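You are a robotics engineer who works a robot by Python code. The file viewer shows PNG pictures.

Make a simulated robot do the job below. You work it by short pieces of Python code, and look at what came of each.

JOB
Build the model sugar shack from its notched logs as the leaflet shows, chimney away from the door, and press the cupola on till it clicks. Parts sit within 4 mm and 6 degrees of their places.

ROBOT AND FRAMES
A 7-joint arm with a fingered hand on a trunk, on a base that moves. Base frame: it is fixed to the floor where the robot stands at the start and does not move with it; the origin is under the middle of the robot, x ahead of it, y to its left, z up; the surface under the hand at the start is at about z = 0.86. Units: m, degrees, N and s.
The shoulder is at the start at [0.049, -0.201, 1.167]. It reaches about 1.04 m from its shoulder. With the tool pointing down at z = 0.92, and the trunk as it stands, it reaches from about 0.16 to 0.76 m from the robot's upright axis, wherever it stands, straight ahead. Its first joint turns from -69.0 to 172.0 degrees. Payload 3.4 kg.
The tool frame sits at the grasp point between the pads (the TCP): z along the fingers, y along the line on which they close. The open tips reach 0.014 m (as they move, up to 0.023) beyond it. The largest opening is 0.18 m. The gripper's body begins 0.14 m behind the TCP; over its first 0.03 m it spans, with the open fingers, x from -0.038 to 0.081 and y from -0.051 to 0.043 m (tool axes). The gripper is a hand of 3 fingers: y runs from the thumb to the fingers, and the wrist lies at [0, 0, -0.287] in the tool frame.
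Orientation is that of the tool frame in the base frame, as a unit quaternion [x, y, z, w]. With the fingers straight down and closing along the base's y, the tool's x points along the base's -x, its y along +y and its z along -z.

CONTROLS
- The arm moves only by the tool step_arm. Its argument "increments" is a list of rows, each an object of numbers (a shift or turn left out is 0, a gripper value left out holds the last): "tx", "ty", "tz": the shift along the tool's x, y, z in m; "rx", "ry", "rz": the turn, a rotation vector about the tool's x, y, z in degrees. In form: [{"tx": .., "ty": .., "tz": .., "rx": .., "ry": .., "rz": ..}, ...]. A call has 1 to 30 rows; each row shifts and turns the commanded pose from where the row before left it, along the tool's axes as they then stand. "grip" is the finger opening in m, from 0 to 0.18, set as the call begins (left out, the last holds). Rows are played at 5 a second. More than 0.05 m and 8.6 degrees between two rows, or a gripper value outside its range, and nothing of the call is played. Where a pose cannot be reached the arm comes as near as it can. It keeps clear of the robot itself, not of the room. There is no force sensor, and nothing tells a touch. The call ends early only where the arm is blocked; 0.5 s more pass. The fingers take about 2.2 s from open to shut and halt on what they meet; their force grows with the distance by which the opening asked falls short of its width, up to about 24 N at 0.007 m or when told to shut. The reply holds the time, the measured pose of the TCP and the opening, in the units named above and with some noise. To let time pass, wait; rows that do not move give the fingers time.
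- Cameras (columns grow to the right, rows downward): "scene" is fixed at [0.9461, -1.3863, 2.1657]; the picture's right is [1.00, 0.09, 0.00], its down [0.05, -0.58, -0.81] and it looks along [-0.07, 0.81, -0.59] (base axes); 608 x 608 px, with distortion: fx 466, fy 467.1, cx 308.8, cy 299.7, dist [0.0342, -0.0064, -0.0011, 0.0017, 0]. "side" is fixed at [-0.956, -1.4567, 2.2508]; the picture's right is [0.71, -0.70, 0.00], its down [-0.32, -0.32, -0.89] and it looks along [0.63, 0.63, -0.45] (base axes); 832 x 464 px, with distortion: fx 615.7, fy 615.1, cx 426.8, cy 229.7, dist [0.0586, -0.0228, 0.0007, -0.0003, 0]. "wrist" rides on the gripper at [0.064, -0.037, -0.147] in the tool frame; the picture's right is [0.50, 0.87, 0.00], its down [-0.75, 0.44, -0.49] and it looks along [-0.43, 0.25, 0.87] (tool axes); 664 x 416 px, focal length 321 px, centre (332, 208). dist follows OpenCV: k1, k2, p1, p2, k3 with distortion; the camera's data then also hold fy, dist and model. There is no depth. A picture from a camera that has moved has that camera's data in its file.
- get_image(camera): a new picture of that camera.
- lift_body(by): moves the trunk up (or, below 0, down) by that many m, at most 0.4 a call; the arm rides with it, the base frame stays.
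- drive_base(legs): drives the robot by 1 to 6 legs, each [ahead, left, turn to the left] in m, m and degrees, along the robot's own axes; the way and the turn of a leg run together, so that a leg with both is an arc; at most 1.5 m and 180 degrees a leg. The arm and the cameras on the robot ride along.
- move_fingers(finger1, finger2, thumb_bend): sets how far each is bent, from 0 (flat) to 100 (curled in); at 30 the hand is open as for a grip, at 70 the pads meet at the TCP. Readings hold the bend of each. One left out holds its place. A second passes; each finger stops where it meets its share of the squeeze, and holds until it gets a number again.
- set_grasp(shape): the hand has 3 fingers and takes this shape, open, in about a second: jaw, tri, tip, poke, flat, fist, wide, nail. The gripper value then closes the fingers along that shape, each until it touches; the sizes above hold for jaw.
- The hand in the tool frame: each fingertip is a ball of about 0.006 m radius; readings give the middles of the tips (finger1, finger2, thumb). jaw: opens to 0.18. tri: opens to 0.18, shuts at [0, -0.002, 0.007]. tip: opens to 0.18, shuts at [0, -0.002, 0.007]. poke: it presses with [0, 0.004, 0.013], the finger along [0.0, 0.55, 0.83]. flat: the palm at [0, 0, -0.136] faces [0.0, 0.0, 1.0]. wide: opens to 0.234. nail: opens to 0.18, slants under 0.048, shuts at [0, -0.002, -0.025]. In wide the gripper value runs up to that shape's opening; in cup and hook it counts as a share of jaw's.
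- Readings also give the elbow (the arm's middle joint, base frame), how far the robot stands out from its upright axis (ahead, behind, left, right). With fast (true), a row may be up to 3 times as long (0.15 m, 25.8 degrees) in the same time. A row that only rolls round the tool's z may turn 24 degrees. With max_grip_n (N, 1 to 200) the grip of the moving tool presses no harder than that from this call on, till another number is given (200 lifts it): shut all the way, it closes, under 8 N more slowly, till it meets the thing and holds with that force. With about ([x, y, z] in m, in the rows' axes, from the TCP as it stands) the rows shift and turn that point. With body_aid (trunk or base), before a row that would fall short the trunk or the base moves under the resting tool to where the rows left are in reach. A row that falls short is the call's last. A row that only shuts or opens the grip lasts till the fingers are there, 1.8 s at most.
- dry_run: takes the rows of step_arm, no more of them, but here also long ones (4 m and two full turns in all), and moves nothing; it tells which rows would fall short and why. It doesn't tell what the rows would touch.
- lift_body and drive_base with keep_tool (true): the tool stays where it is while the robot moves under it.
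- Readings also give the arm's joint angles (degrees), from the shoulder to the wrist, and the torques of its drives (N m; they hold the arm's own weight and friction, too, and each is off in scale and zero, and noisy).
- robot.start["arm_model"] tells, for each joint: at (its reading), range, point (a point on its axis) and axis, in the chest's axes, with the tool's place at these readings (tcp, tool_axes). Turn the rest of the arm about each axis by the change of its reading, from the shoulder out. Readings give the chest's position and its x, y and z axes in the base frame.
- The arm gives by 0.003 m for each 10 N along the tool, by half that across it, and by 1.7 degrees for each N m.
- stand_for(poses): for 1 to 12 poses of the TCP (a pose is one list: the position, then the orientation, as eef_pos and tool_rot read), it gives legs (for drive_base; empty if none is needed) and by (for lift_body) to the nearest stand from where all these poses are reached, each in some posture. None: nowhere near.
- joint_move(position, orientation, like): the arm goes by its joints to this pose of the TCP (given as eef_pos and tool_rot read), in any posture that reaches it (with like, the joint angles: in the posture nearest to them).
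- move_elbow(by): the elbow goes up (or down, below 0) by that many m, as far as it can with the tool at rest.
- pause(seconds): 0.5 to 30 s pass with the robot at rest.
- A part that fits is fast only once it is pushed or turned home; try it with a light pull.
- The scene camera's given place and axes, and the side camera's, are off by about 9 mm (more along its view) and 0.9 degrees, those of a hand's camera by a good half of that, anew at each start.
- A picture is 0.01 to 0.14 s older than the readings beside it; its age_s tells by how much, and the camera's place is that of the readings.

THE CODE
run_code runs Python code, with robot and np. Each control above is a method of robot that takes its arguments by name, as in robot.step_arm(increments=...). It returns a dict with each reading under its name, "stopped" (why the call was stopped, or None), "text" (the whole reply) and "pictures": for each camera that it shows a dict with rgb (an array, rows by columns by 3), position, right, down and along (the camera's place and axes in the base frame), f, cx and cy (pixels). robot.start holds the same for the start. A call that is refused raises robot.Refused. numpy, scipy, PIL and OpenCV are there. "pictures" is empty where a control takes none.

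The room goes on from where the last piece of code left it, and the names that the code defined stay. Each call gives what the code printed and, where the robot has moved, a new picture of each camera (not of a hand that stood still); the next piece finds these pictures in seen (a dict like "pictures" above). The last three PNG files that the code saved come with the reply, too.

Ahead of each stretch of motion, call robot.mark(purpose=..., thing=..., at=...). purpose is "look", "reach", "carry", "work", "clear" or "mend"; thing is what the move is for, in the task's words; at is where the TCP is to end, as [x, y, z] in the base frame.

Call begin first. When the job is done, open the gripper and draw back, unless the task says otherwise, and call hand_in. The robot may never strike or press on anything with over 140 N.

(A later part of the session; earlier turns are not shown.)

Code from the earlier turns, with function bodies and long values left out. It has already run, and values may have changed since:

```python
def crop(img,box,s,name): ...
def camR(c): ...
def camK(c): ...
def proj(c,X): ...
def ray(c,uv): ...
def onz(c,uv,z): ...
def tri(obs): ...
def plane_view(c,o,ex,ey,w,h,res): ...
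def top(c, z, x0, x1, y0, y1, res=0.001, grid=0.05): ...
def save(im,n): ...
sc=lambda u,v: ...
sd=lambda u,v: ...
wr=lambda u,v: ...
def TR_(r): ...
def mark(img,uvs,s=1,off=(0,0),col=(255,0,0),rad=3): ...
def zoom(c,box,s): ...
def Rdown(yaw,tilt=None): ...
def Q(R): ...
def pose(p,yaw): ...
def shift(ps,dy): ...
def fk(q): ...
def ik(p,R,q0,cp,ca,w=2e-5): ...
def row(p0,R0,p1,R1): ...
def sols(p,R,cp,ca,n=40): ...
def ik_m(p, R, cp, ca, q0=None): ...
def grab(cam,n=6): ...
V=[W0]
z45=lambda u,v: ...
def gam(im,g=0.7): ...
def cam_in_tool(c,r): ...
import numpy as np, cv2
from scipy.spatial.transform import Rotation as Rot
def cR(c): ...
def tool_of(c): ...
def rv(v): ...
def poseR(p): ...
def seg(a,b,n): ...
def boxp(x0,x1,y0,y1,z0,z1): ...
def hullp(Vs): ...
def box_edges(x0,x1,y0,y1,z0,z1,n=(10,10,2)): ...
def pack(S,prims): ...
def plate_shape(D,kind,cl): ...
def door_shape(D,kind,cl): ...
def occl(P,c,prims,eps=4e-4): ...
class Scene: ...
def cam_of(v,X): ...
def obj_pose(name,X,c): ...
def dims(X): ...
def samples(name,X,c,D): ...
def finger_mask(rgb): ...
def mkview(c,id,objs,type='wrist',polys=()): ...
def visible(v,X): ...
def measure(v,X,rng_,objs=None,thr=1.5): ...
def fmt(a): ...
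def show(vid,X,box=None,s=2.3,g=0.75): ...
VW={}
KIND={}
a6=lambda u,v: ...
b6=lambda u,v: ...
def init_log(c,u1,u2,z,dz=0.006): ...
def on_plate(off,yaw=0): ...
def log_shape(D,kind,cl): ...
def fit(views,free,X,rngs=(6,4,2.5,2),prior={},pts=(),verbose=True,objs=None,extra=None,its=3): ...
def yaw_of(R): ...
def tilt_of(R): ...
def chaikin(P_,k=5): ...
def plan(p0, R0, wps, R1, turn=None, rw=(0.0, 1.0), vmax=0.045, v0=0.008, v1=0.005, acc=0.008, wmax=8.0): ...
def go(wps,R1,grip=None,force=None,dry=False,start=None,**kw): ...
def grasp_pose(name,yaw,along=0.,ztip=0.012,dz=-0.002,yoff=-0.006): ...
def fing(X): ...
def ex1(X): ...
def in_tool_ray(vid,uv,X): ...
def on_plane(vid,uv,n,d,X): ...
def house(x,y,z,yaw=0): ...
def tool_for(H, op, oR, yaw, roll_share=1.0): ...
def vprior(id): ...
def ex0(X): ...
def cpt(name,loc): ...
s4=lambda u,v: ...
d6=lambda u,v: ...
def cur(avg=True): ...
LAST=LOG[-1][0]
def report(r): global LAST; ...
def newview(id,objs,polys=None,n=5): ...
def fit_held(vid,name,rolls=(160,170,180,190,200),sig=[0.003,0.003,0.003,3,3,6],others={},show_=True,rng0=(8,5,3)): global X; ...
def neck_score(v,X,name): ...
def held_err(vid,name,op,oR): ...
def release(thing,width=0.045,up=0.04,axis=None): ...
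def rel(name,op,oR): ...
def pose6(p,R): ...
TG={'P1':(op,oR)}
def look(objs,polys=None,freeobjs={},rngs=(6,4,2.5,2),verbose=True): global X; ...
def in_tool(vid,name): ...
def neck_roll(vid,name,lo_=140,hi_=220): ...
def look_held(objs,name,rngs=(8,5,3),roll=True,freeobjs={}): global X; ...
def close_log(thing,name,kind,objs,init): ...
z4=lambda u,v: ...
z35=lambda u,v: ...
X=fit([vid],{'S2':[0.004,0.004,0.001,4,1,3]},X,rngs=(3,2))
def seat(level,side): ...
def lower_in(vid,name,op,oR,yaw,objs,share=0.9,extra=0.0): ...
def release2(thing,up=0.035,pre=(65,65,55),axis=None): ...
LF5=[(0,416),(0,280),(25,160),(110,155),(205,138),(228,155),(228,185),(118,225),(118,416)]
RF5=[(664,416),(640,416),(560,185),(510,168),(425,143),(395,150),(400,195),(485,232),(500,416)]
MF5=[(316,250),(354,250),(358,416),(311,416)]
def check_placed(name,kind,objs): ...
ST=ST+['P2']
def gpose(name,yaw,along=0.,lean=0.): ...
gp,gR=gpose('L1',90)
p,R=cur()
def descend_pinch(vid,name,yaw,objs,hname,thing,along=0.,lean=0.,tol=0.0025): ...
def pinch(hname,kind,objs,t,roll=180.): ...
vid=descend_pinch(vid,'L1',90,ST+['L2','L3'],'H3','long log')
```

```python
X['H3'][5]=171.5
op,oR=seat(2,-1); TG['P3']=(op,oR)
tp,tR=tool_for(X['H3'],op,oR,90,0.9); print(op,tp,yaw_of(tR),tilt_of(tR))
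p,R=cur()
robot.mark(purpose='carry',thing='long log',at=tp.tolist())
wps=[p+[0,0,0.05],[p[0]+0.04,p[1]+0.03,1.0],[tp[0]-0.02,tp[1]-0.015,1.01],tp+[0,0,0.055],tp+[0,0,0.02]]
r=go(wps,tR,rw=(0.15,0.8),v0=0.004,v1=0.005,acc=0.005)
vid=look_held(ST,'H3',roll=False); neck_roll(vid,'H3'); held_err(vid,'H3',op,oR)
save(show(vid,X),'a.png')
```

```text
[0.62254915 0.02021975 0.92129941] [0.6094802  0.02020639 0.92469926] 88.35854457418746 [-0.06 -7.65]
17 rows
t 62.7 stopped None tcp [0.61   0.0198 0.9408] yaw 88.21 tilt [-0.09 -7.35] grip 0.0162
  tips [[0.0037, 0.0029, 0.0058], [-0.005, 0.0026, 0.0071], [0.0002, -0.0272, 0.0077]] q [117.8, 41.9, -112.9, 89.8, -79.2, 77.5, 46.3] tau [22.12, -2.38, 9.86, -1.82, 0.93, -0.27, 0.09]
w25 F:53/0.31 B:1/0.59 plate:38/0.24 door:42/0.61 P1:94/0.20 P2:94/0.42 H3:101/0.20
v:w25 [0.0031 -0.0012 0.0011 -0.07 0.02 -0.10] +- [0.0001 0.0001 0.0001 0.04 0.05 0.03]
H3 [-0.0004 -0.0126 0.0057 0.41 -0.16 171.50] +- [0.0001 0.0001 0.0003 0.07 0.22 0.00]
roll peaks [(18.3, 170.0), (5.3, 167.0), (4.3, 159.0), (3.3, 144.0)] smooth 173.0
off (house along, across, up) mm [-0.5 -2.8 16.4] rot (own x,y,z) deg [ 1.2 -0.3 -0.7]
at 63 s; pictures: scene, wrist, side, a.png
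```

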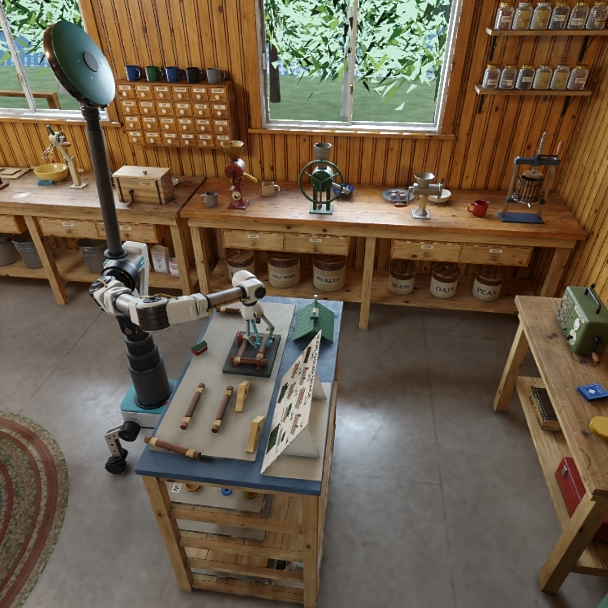

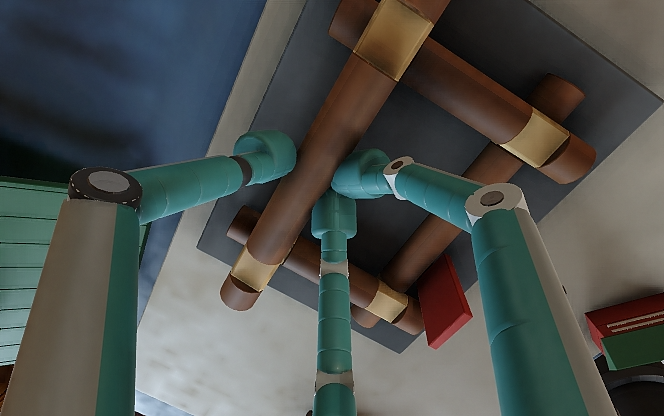

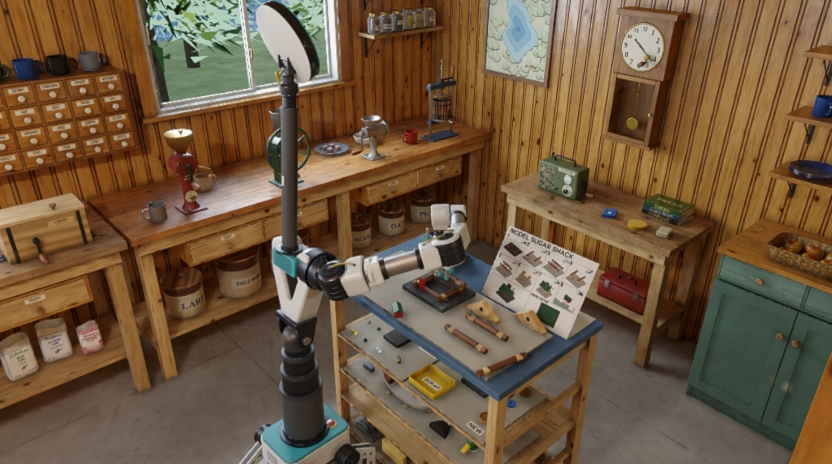

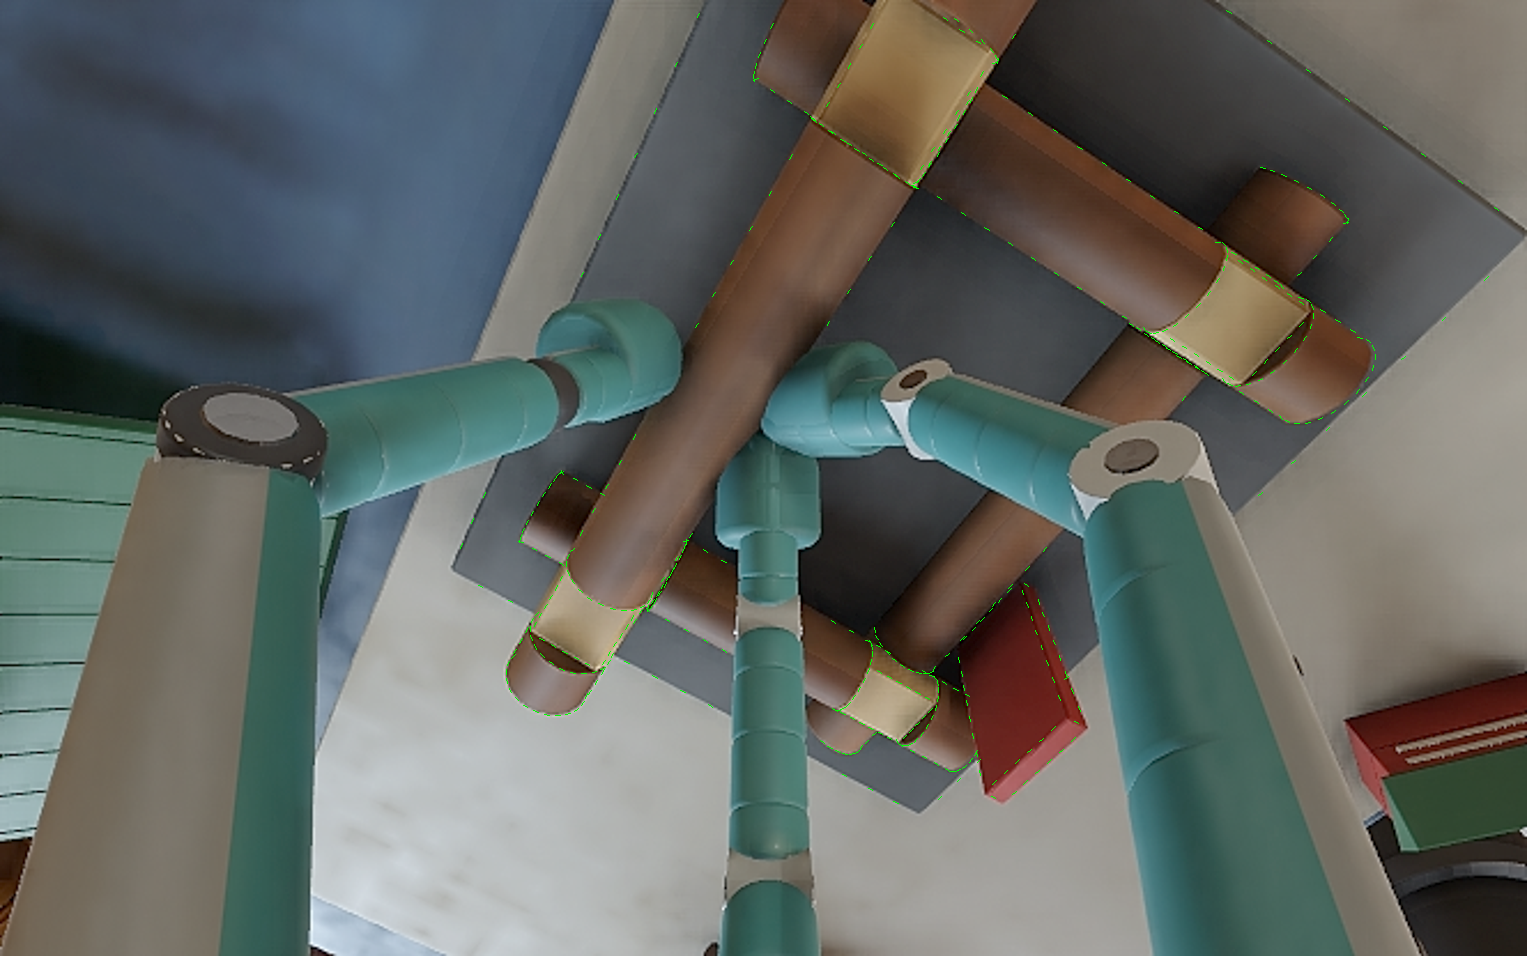

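```python
def err_of(vid,name,op,oR):
    c=cam_of(VW[vid],X); p,R=obj_pose(name,X,c)
    if (R[:,0]@oR[:,0])<0: R=R@rv([0,0,180])
    return p-op,Rot.from_matrix(oR.T@R).as_rotvec(degrees=True)
def place(vid,hname,pname,yaw,thing,share=0.9,pre=(65,65,55)):
    global ST
    op,oR=TG[pname]
    vid=lower_in(vid,hname,op,oR,yaw,ST,share); e,a=err_of(vid,hname,op,oR); save(show(vid,X),'a.png')
    if np.abs(e[:2]).max()>0.0013 or e[2]>0.002 or e[2]<-0.002 or np.abs(a[1:]).max()>1.0 or LAST['stopped']:
        print('NOT SEATED'); return vid
    release2(thing,pre=pre); vid=check_placed(pname,KIND[hname],ST); ST=ST+[pname]; save(show(vid,X),'b.png'); return vid
vid=place(vid,'H3','P3',90,'long log')
```

```text
off (house along, across, up) mm [-0.5 -2.8 16.4] rot (own x,y,z) deg [ 1.2 -0.3 -0.7]
5 rows
t 63.9 stopped None tcp [0.6074 0.0207 0.9279] yaw 88.64 tilt [-0.44 -7.96] grip 0.0161
  tips [[0.0037, 0.0029, 0.0058], [-0.005, 0.0026, 0.0071], [0.0002, -0.0272, 0.0077]] q [116.9, 42.1, -113.3, 91.2, -80.8, 76.2, 47.2] tau [19.83, -2.74, 8.95, -2.05, 0.65, -0.33, 0.06]
w26 F:56/0.29 B:5/0.26 plate:35/0.16 door:43/0.48 P1:99/0.23 P2:95/0.40 H3:98/0.18
v:w26 [0.0018 -0.0008 -0.0004 -0.08 0.03 -0.09] +- [0.0001 0.0001 0.0001 0.04 0.05 0.03]
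H3 [-0.0004 -0.0127 0.0054 0.90 1.19 171.50] +- [0.0001 0.0001 0.0003 0.07 0.21 0.00]
off (house along, across, up) mm [0.4 0.9 2.5] rot (own x,y,z) deg [ 0.6  1.4 -0.9]
NOT SEATED
at 64 s; pictures: scene, wrist, side, a.png
```

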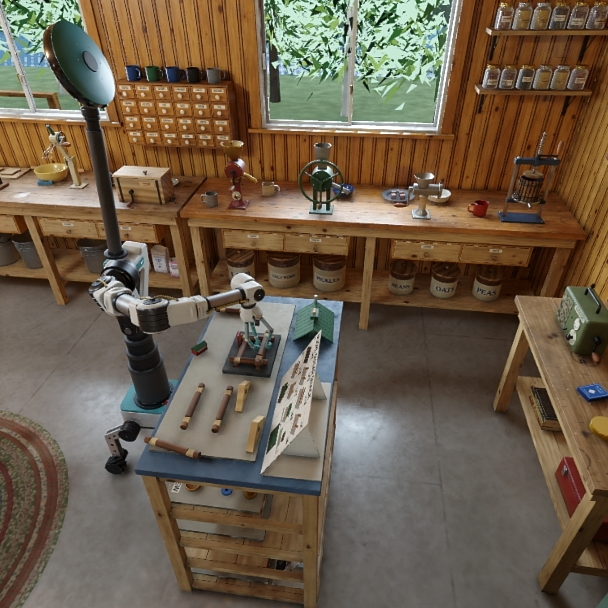

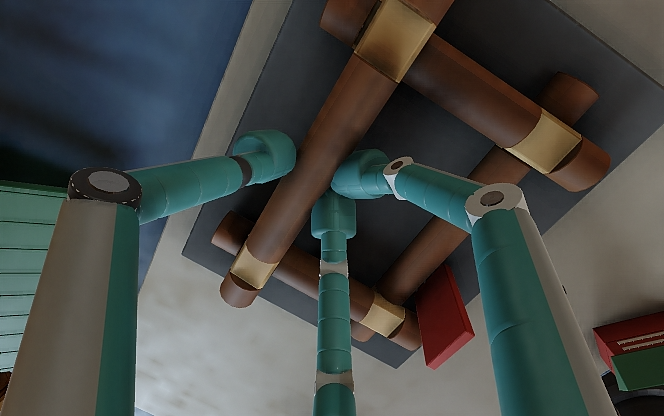

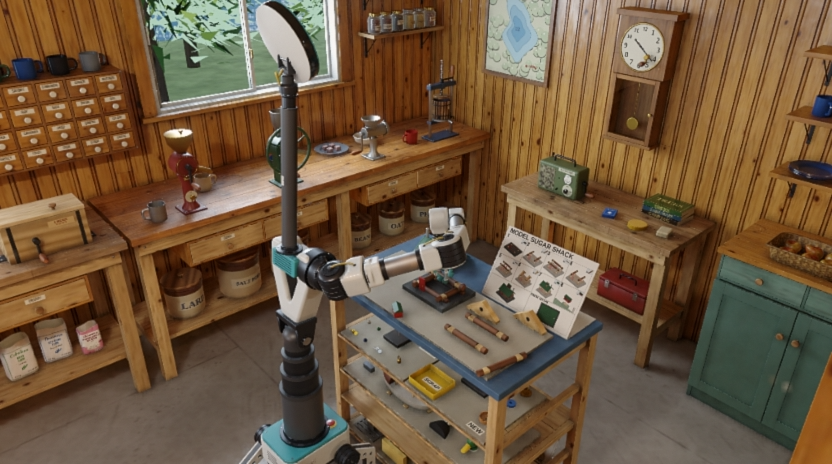

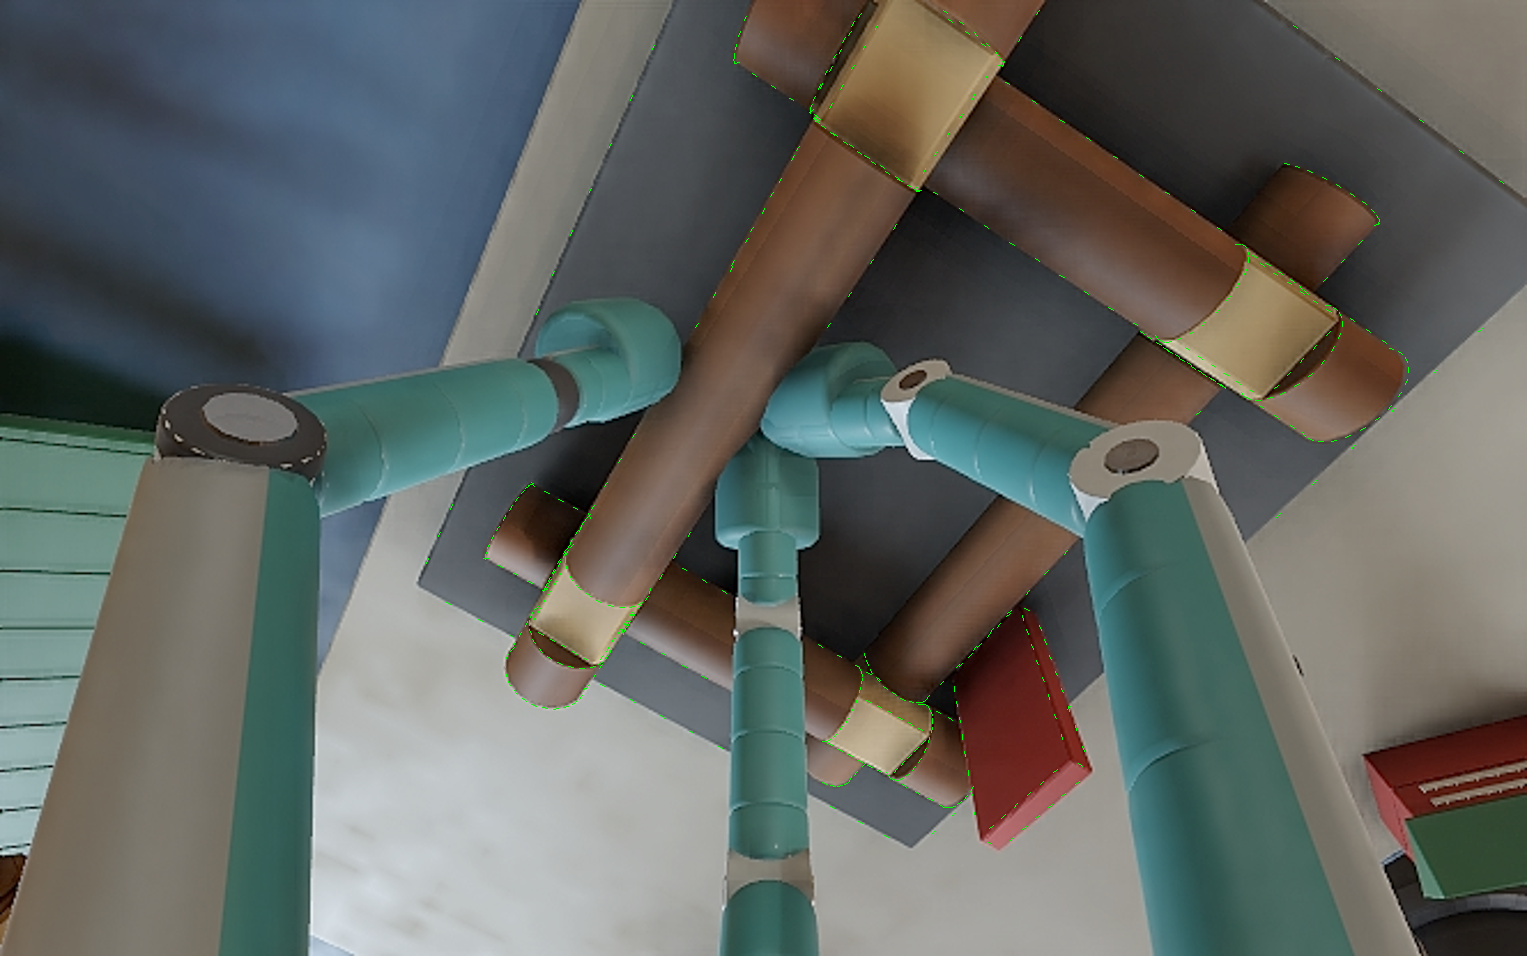

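```python
def nudge(d_house,rot_house,n=3):
    Rh=poseR(X['plate']); p,R=cur(); d=Rh@np.array(d_house); Rn=Rh@rv(rot_house)@Rh.T@R
    rw_=row(p,R,p+d,Rn); r=robot.step_arm(increments=[{k:v/n for k,v in rw_.items()}]*n); report(r); return r
robot.mark(purpose='carry',thing='long log',at=tp.tolist())
nudge([-0.0004,-0.0013,-0.0008],[0,-0.5,0.9])
vid=look_held(ST,'H3',rngs=(5,3),roll=False); held_err(vid,'H3',op,oR); save(show(vid,X),'a.png')
```

```text
t 65.1 stopped None tcp [0.6087 0.02   0.9253] yaw 89.85 tilt [ 0.27 -8.04] grip 0.0164
  tips [[0.0054, 0.0046, 0.0063], [-0.0052, 0.0039, 0.0071], [-0.0001, -0.0269, 0.0079]] q [118.4, 42.2, -115.3, 91.1, -79.3, 74.6, 45.3] tau [20.68, -2.99, 8.59, -1.57, 1.02, -0.34, 0.0]
w27 F:57/0.29 plate:34/0.13 door:45/0.35 P1:102/0.26 P2:106/0.42 H3:103/0.19
v:w27 [0.0016 -0.0003 -0.0001 -0.08 0.04 -0.16] +- [0.0000 0.0001 0.0001 0.04 0.05 0.03]
H3 [-0.0003 -0.0118 0.0050 1.09 0.47 171.50] +- [0.0001 0.0001 0.0003 0.07 0.21 0.00]
off (house along, across, up) mm [ 0.  -0.4  0.3] rot (own x,y,z) deg [0.5 0.1 0.2]
at 65 s; pictures: scene, wrist, side, a.png
```

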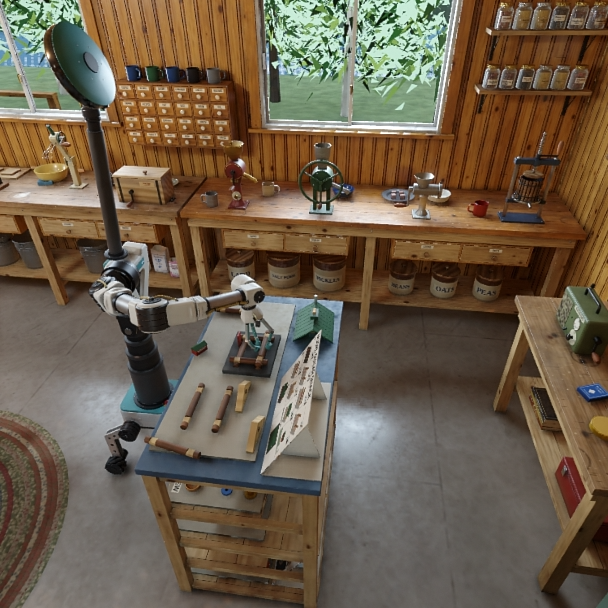

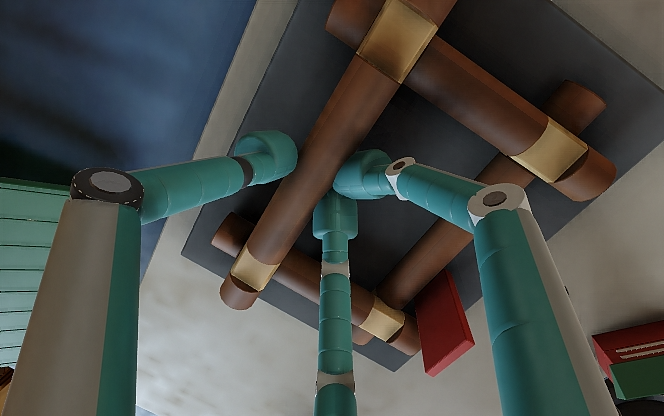

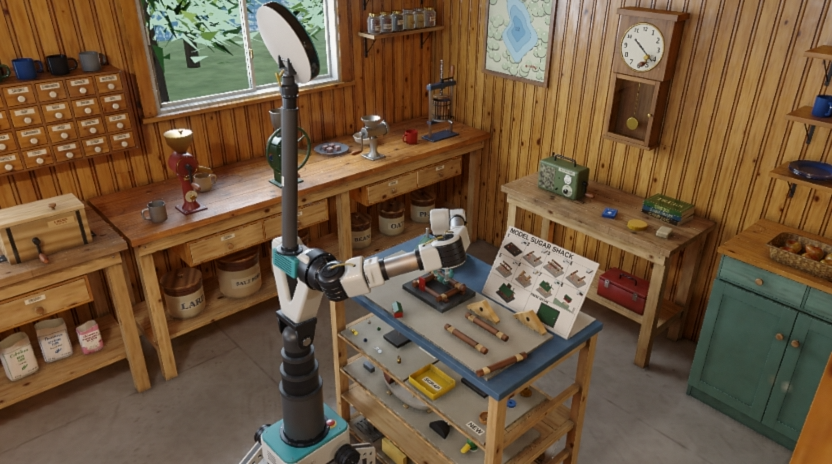

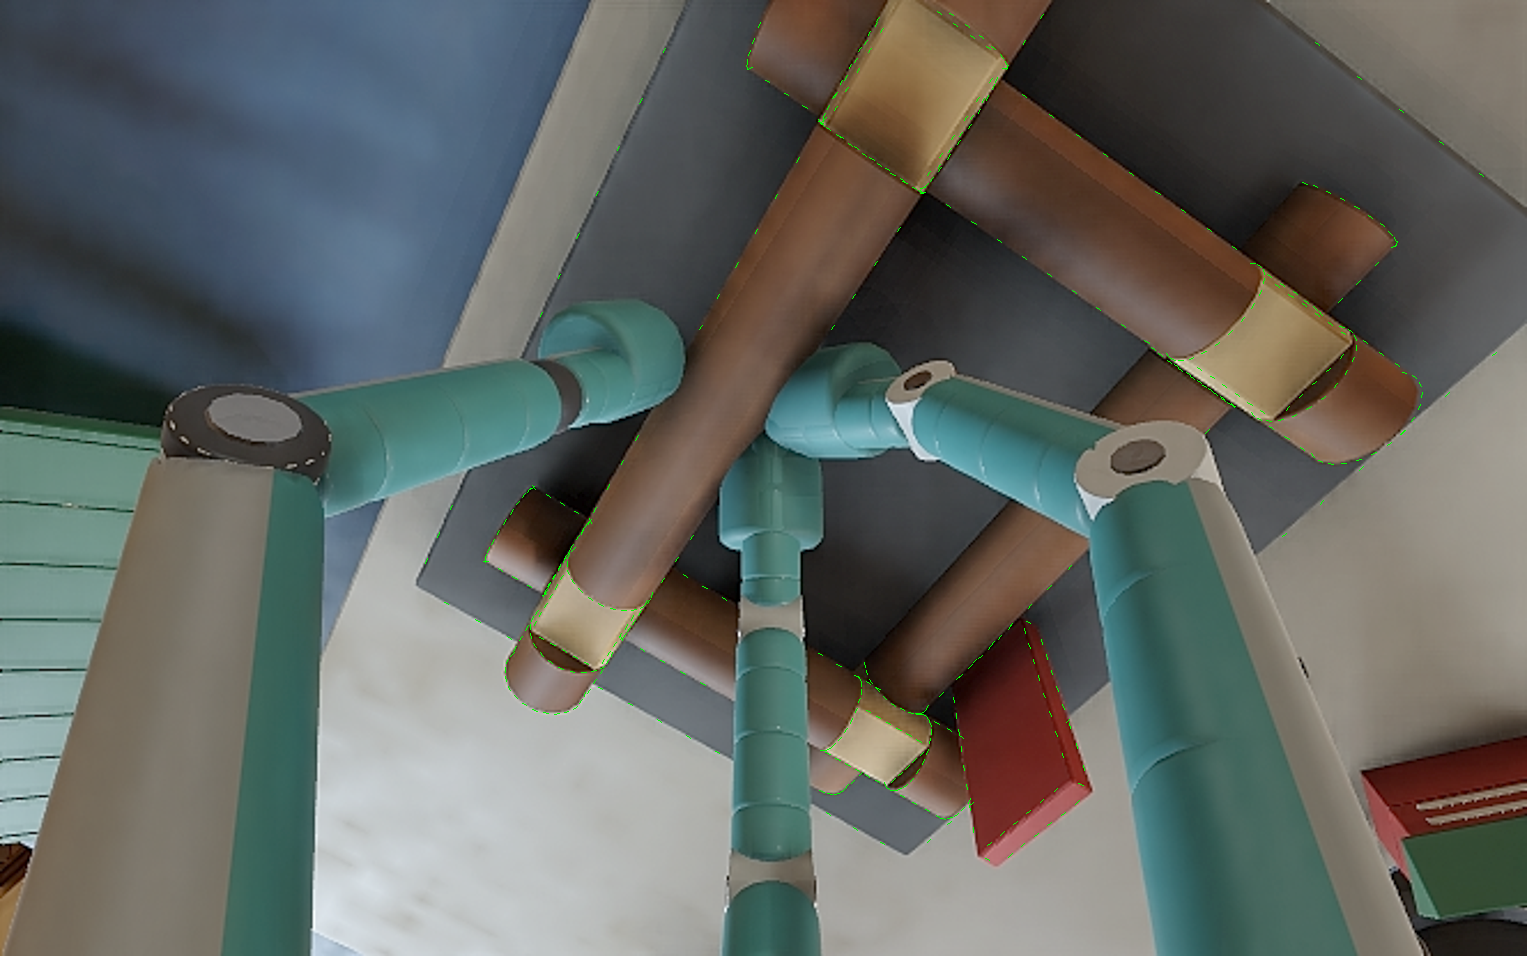

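```python
release2('long log'); vid=check_placed('P3','long',ST); ST=ST+['P3']; save(show(vid,X),'b.png')
gp,gR=gpose('L4',170); p,R=cur(); print(gp)
wps=[p+[-0.01,-0.02,0.035],[gp[0]+0.03,gp[1]+0.06,1.0],gp+[0,0,0.035]]
go(wps,gR,rw=(0,0.9),v0=0.012,v1=0.006,acc=0.005,dry=True)
```

```text
t 67.4 stopped None tcp [0.6023 0.0216 0.9612] yaw 89.84 tilt [ 0.33 -7.81] grip 0.0368
  tips [[0.0146, 0.0086, 0.0075], [-0.0167, 0.009, 0.008], [-0.0005, -0.0397, 0.0073]] q [121.0, 42.6, -113.7, 91.5, -77.5, 78.1, 45.1] tau [21.68, -3.08, 9.96, -2.31, 1.07, -0.09, 0.07]
w28 F:52/0.32 plate:38/0.29 door:41/0.56 P1:97/0.30 P2:111/0.34 P3:110/0.19
v:w28 [0.0025 -0.0018 -0.0012 -0.04 -0.04 -0.09] +- [0.0001 0.0001 0.0001 0.05 0.05 0.03]
P3 [0.6233 0.0202 0.9206 88.31 0.03 1.09] +- [0.0001 0.0001 0.0005 0.07 0.33 1.74]
P3 off mm [ 0.  -0.8 -0.7] rot deg [ 1.1  0.  -0.1]
[ 0.40189154 -0.47057686  0.89198985]
20 rows; DRY: every row is in reach
fingertips at the last pose, as now bent (base frame): [[0.416, -0.486, 0.921], [0.386, -0.479, 0.92], [0.413, -0.435, 0.921]]
at 67 s; pictures: scene, wrist, side, b.png
```

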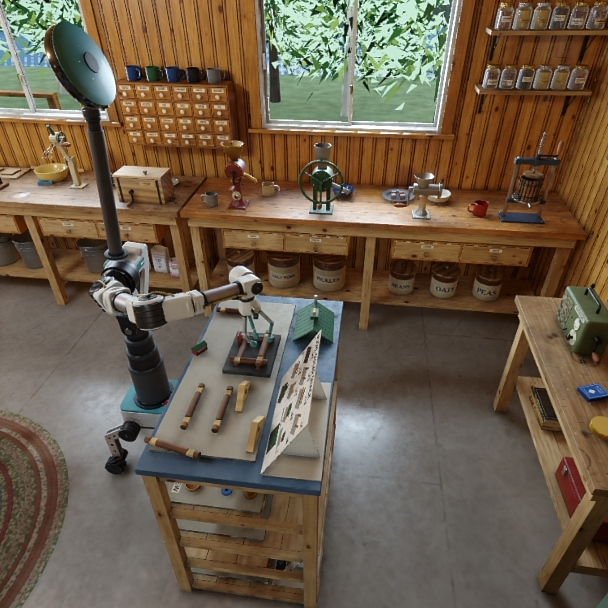

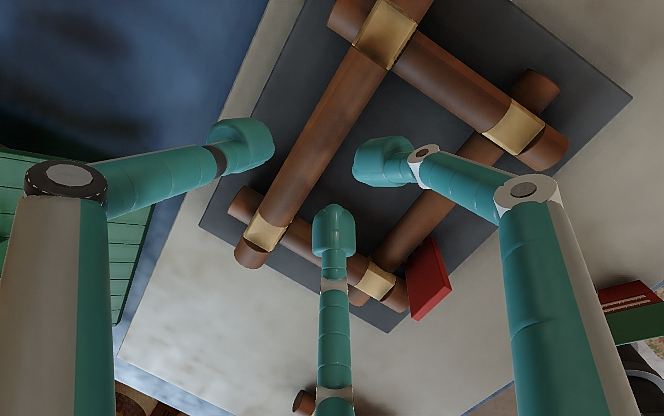

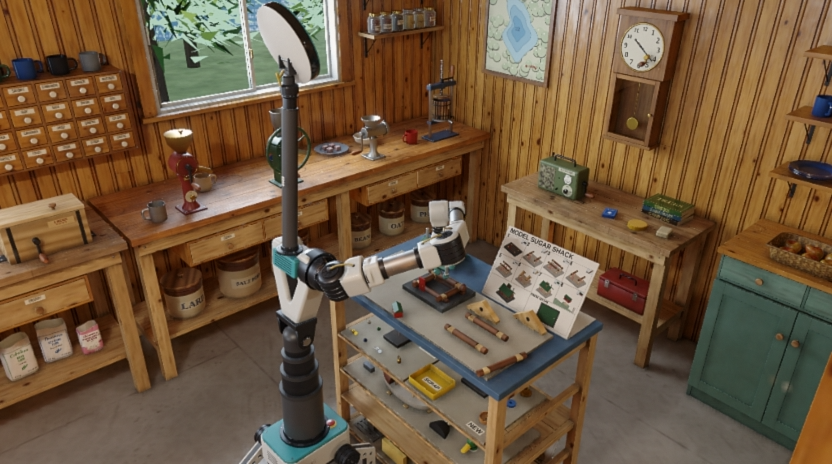

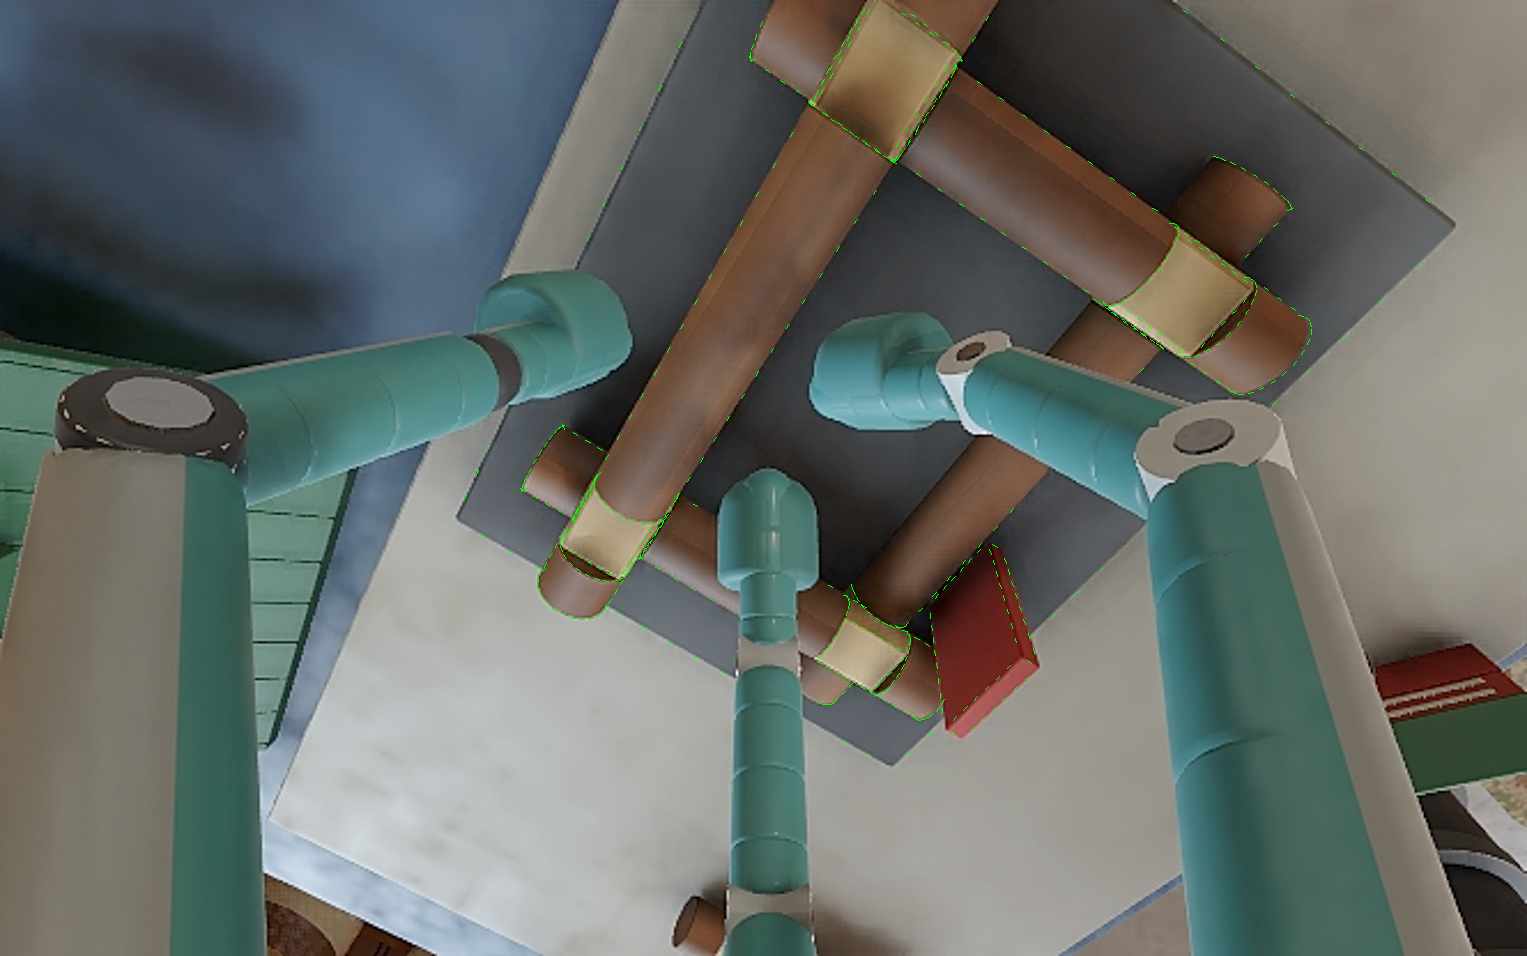

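```python
robot.mark(purpose='reach',thing='long log',at=gp.tolist())
r=go(wps,gR,rw=(0,0.9),v0=0.012,v1=0.006,acc=0.005)
vid=look(['L2','L3','L4'],freeobjs={'L4':[0.003,0.003,0.0005,3,0,3]},rngs=(9,6,4,2.5,2)); in_tool(vid,'L4'); neck_roll(vid,'L4',-40,40)
save(show(vid,X),'a.png')
```

```text
20 rows
t 72.5 stopped None tcp [ 0.4028 -0.4718  0.9275] yaw 166.83 tilt [-0.35 -0.07] grip 0.0368
  tips [[0.0146, 0.0086, 0.0075], [-0.0167, 0.009, 0.008], [-0.0005, -0.0397, 0.0073]] q [122.4, 94.1, -105.3, 77.6, -95.0, 100.2, -93.6] tau [7.89, -9.69, 10.03, 0.92, 1.04, -0.05, 0.09]
w29 L2:89/0.23 L4:124/0.13
v:w29 [0.0037 -0.0031 -0.0018 -0.02 -0.01 -0.01] +- [0.0002 0.0002 0.0003 0.06 0.06 0.06]
L4 [0.4048 -0.4574 0.8876 -13.19 0.00 2.43] +- [0.0002 0.0002 0.0003 0.08 0.00 0.97]
L4 in tool [-0.0051 -0.0171  0.038 ] yaw -0.0
roll peaks [(20.9, 2.0), (20.4, -4.0), (12.7, -8.0), (1.0, 23.0)] smooth 0.0
at 72 s; pictures: scene, wrist, side, a.png
```

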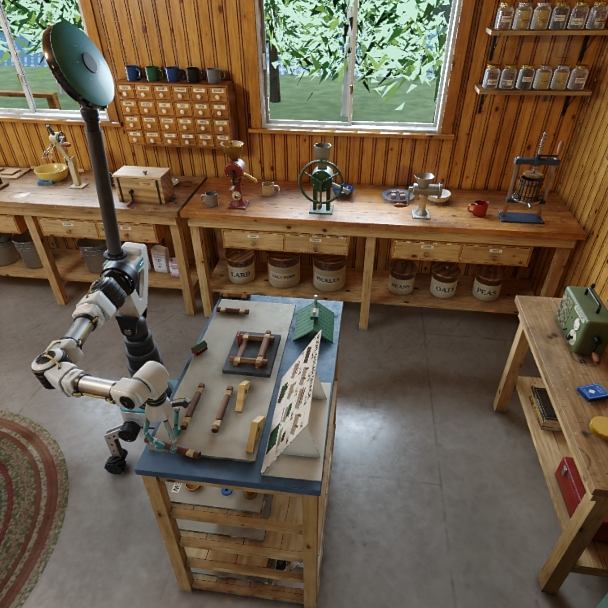

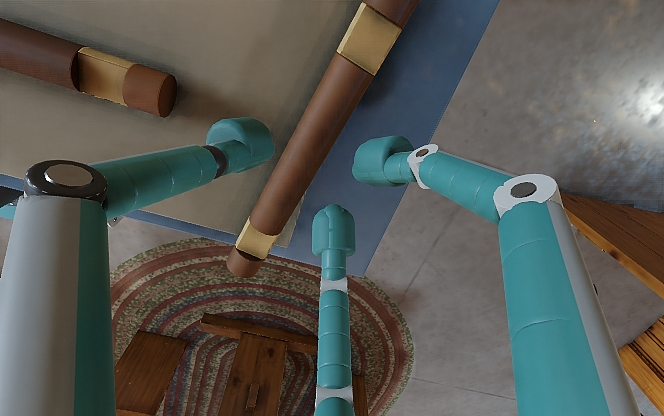

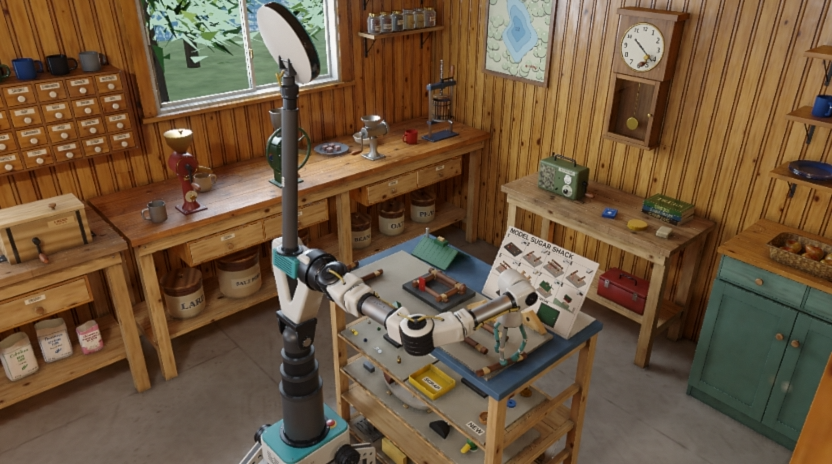

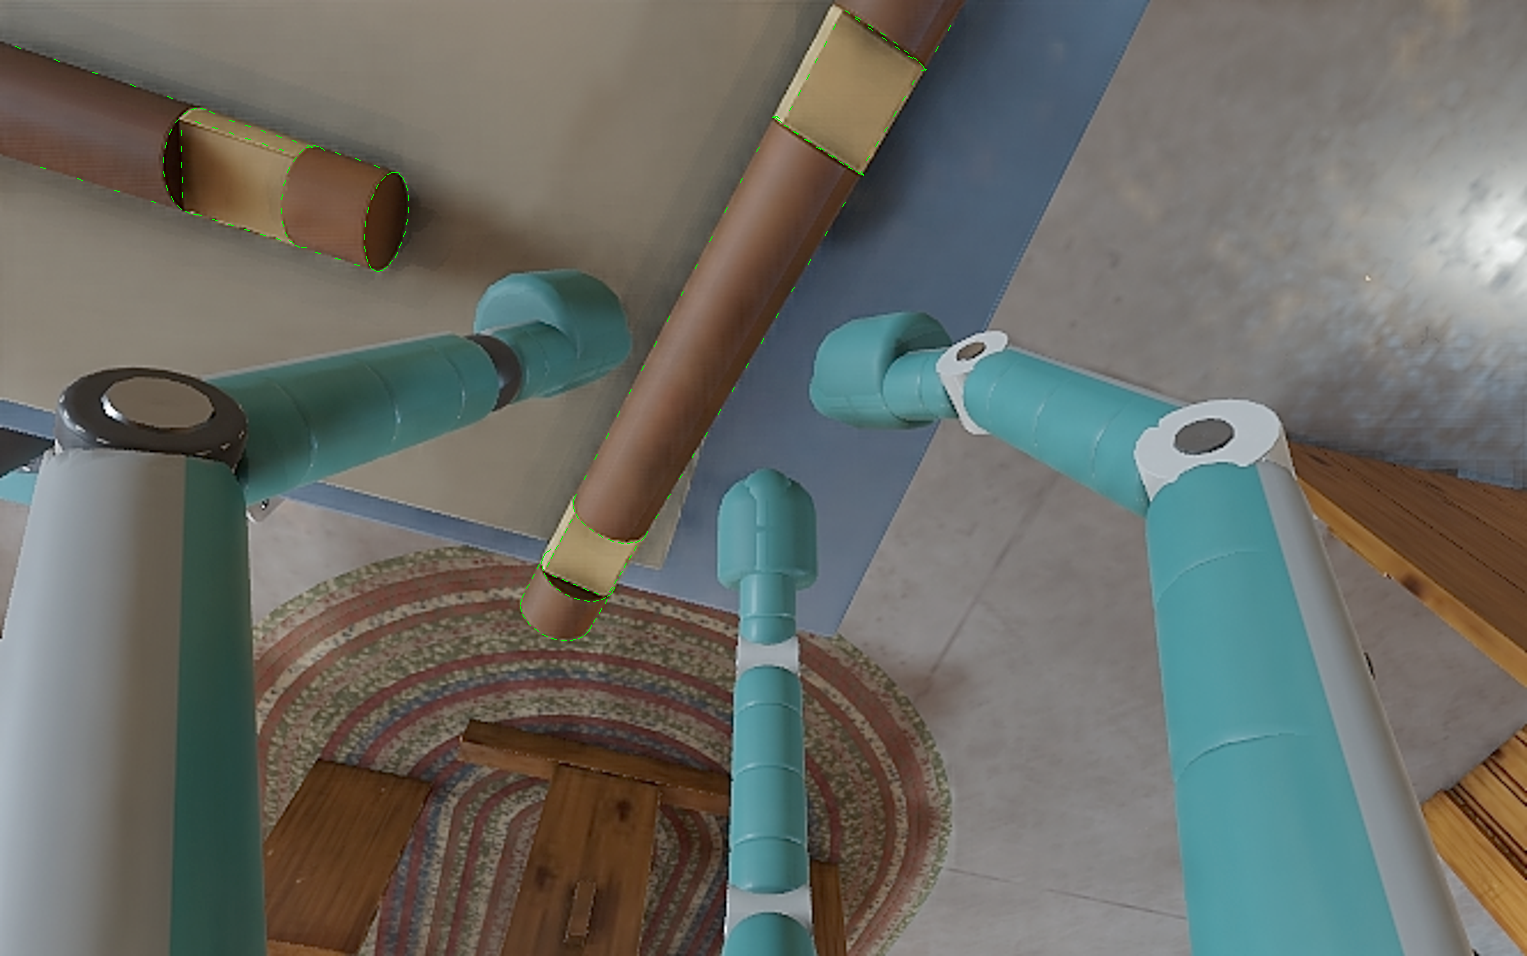

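```python
X['L4'][5]=0
vid=descend_pinch(vid,'L4',170,['L2','L3'],'H4','long log')
```

```text
6 rows
t 74.0 stopped None tcp [ 0.3997 -0.4686  0.8949] yaw 166.74 tilt [0.08 0.01] grip 0.0368
  tips [[0.0146, 0.0086, 0.0075], [-0.0167, 0.009, 0.008], [-0.0005, -0.0397, 0.0073]] q [119.4, 95.2, -107.2, 78.6, -93.5, 95.7, -93.3] tau [6.59, -9.18, 9.69, 0.17, 1.2, -0.21, -0.01]
w30 L2:35/0.62 L4:122/0.18
v:w30 [0.0007 -0.0007 -0.0016 0.00 0.01 -0.01] +- [0.0003 0.0003 0.0004 0.06 0.06 0.06]
L4 [0.4035 -0.4556 0.8879 -13.28 0.00 1.86] +- [0.0003 0.0003 0.0004 0.08 0.00 0.86]
L4 in tool [-0.0001 -0.0139  0.0057] yaw 0.0
t 75.4 stopped None tcp [ 0.4003 -0.4684  0.8956] yaw 166.79 tilt [0.29 0.13] grip 0.0171
  tips [[0.0044, 0.0043, 0.0074], [-0.0037, 0.0038, 0.0056], [0.0007, -0.0285, 0.0094]] q [119.4, 95.1, -107.2, 78.4, -93.4, 95.7, -93.4] tau [6.84, -8.64, 9.31, 0.14, 0.77, -0.19, 0.04]
[70.0, 70.0, 62.0]
roll peaks [(24.2, 183.0), (7.1, 173.0), (1.0, 149.0), (0.9, 205.0)] smooth 184.0
w31 L2:83/0.34 H4:120/0.22
v:w31 [0.0031 -0.0038 -0.0015 -0.01 0.00 -0.02] +- [0.0002 0.0002 0.0004 0.06 0.06 0.06]
H4 [-0.0013 -0.0127 0.0074 0.18 -0.54 184.00] +- [0.0001 0.0001 0.0003 0.06 0.21 0.00]
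at 75 s; pictures: scene, wrist, side, a.png, b.png
```

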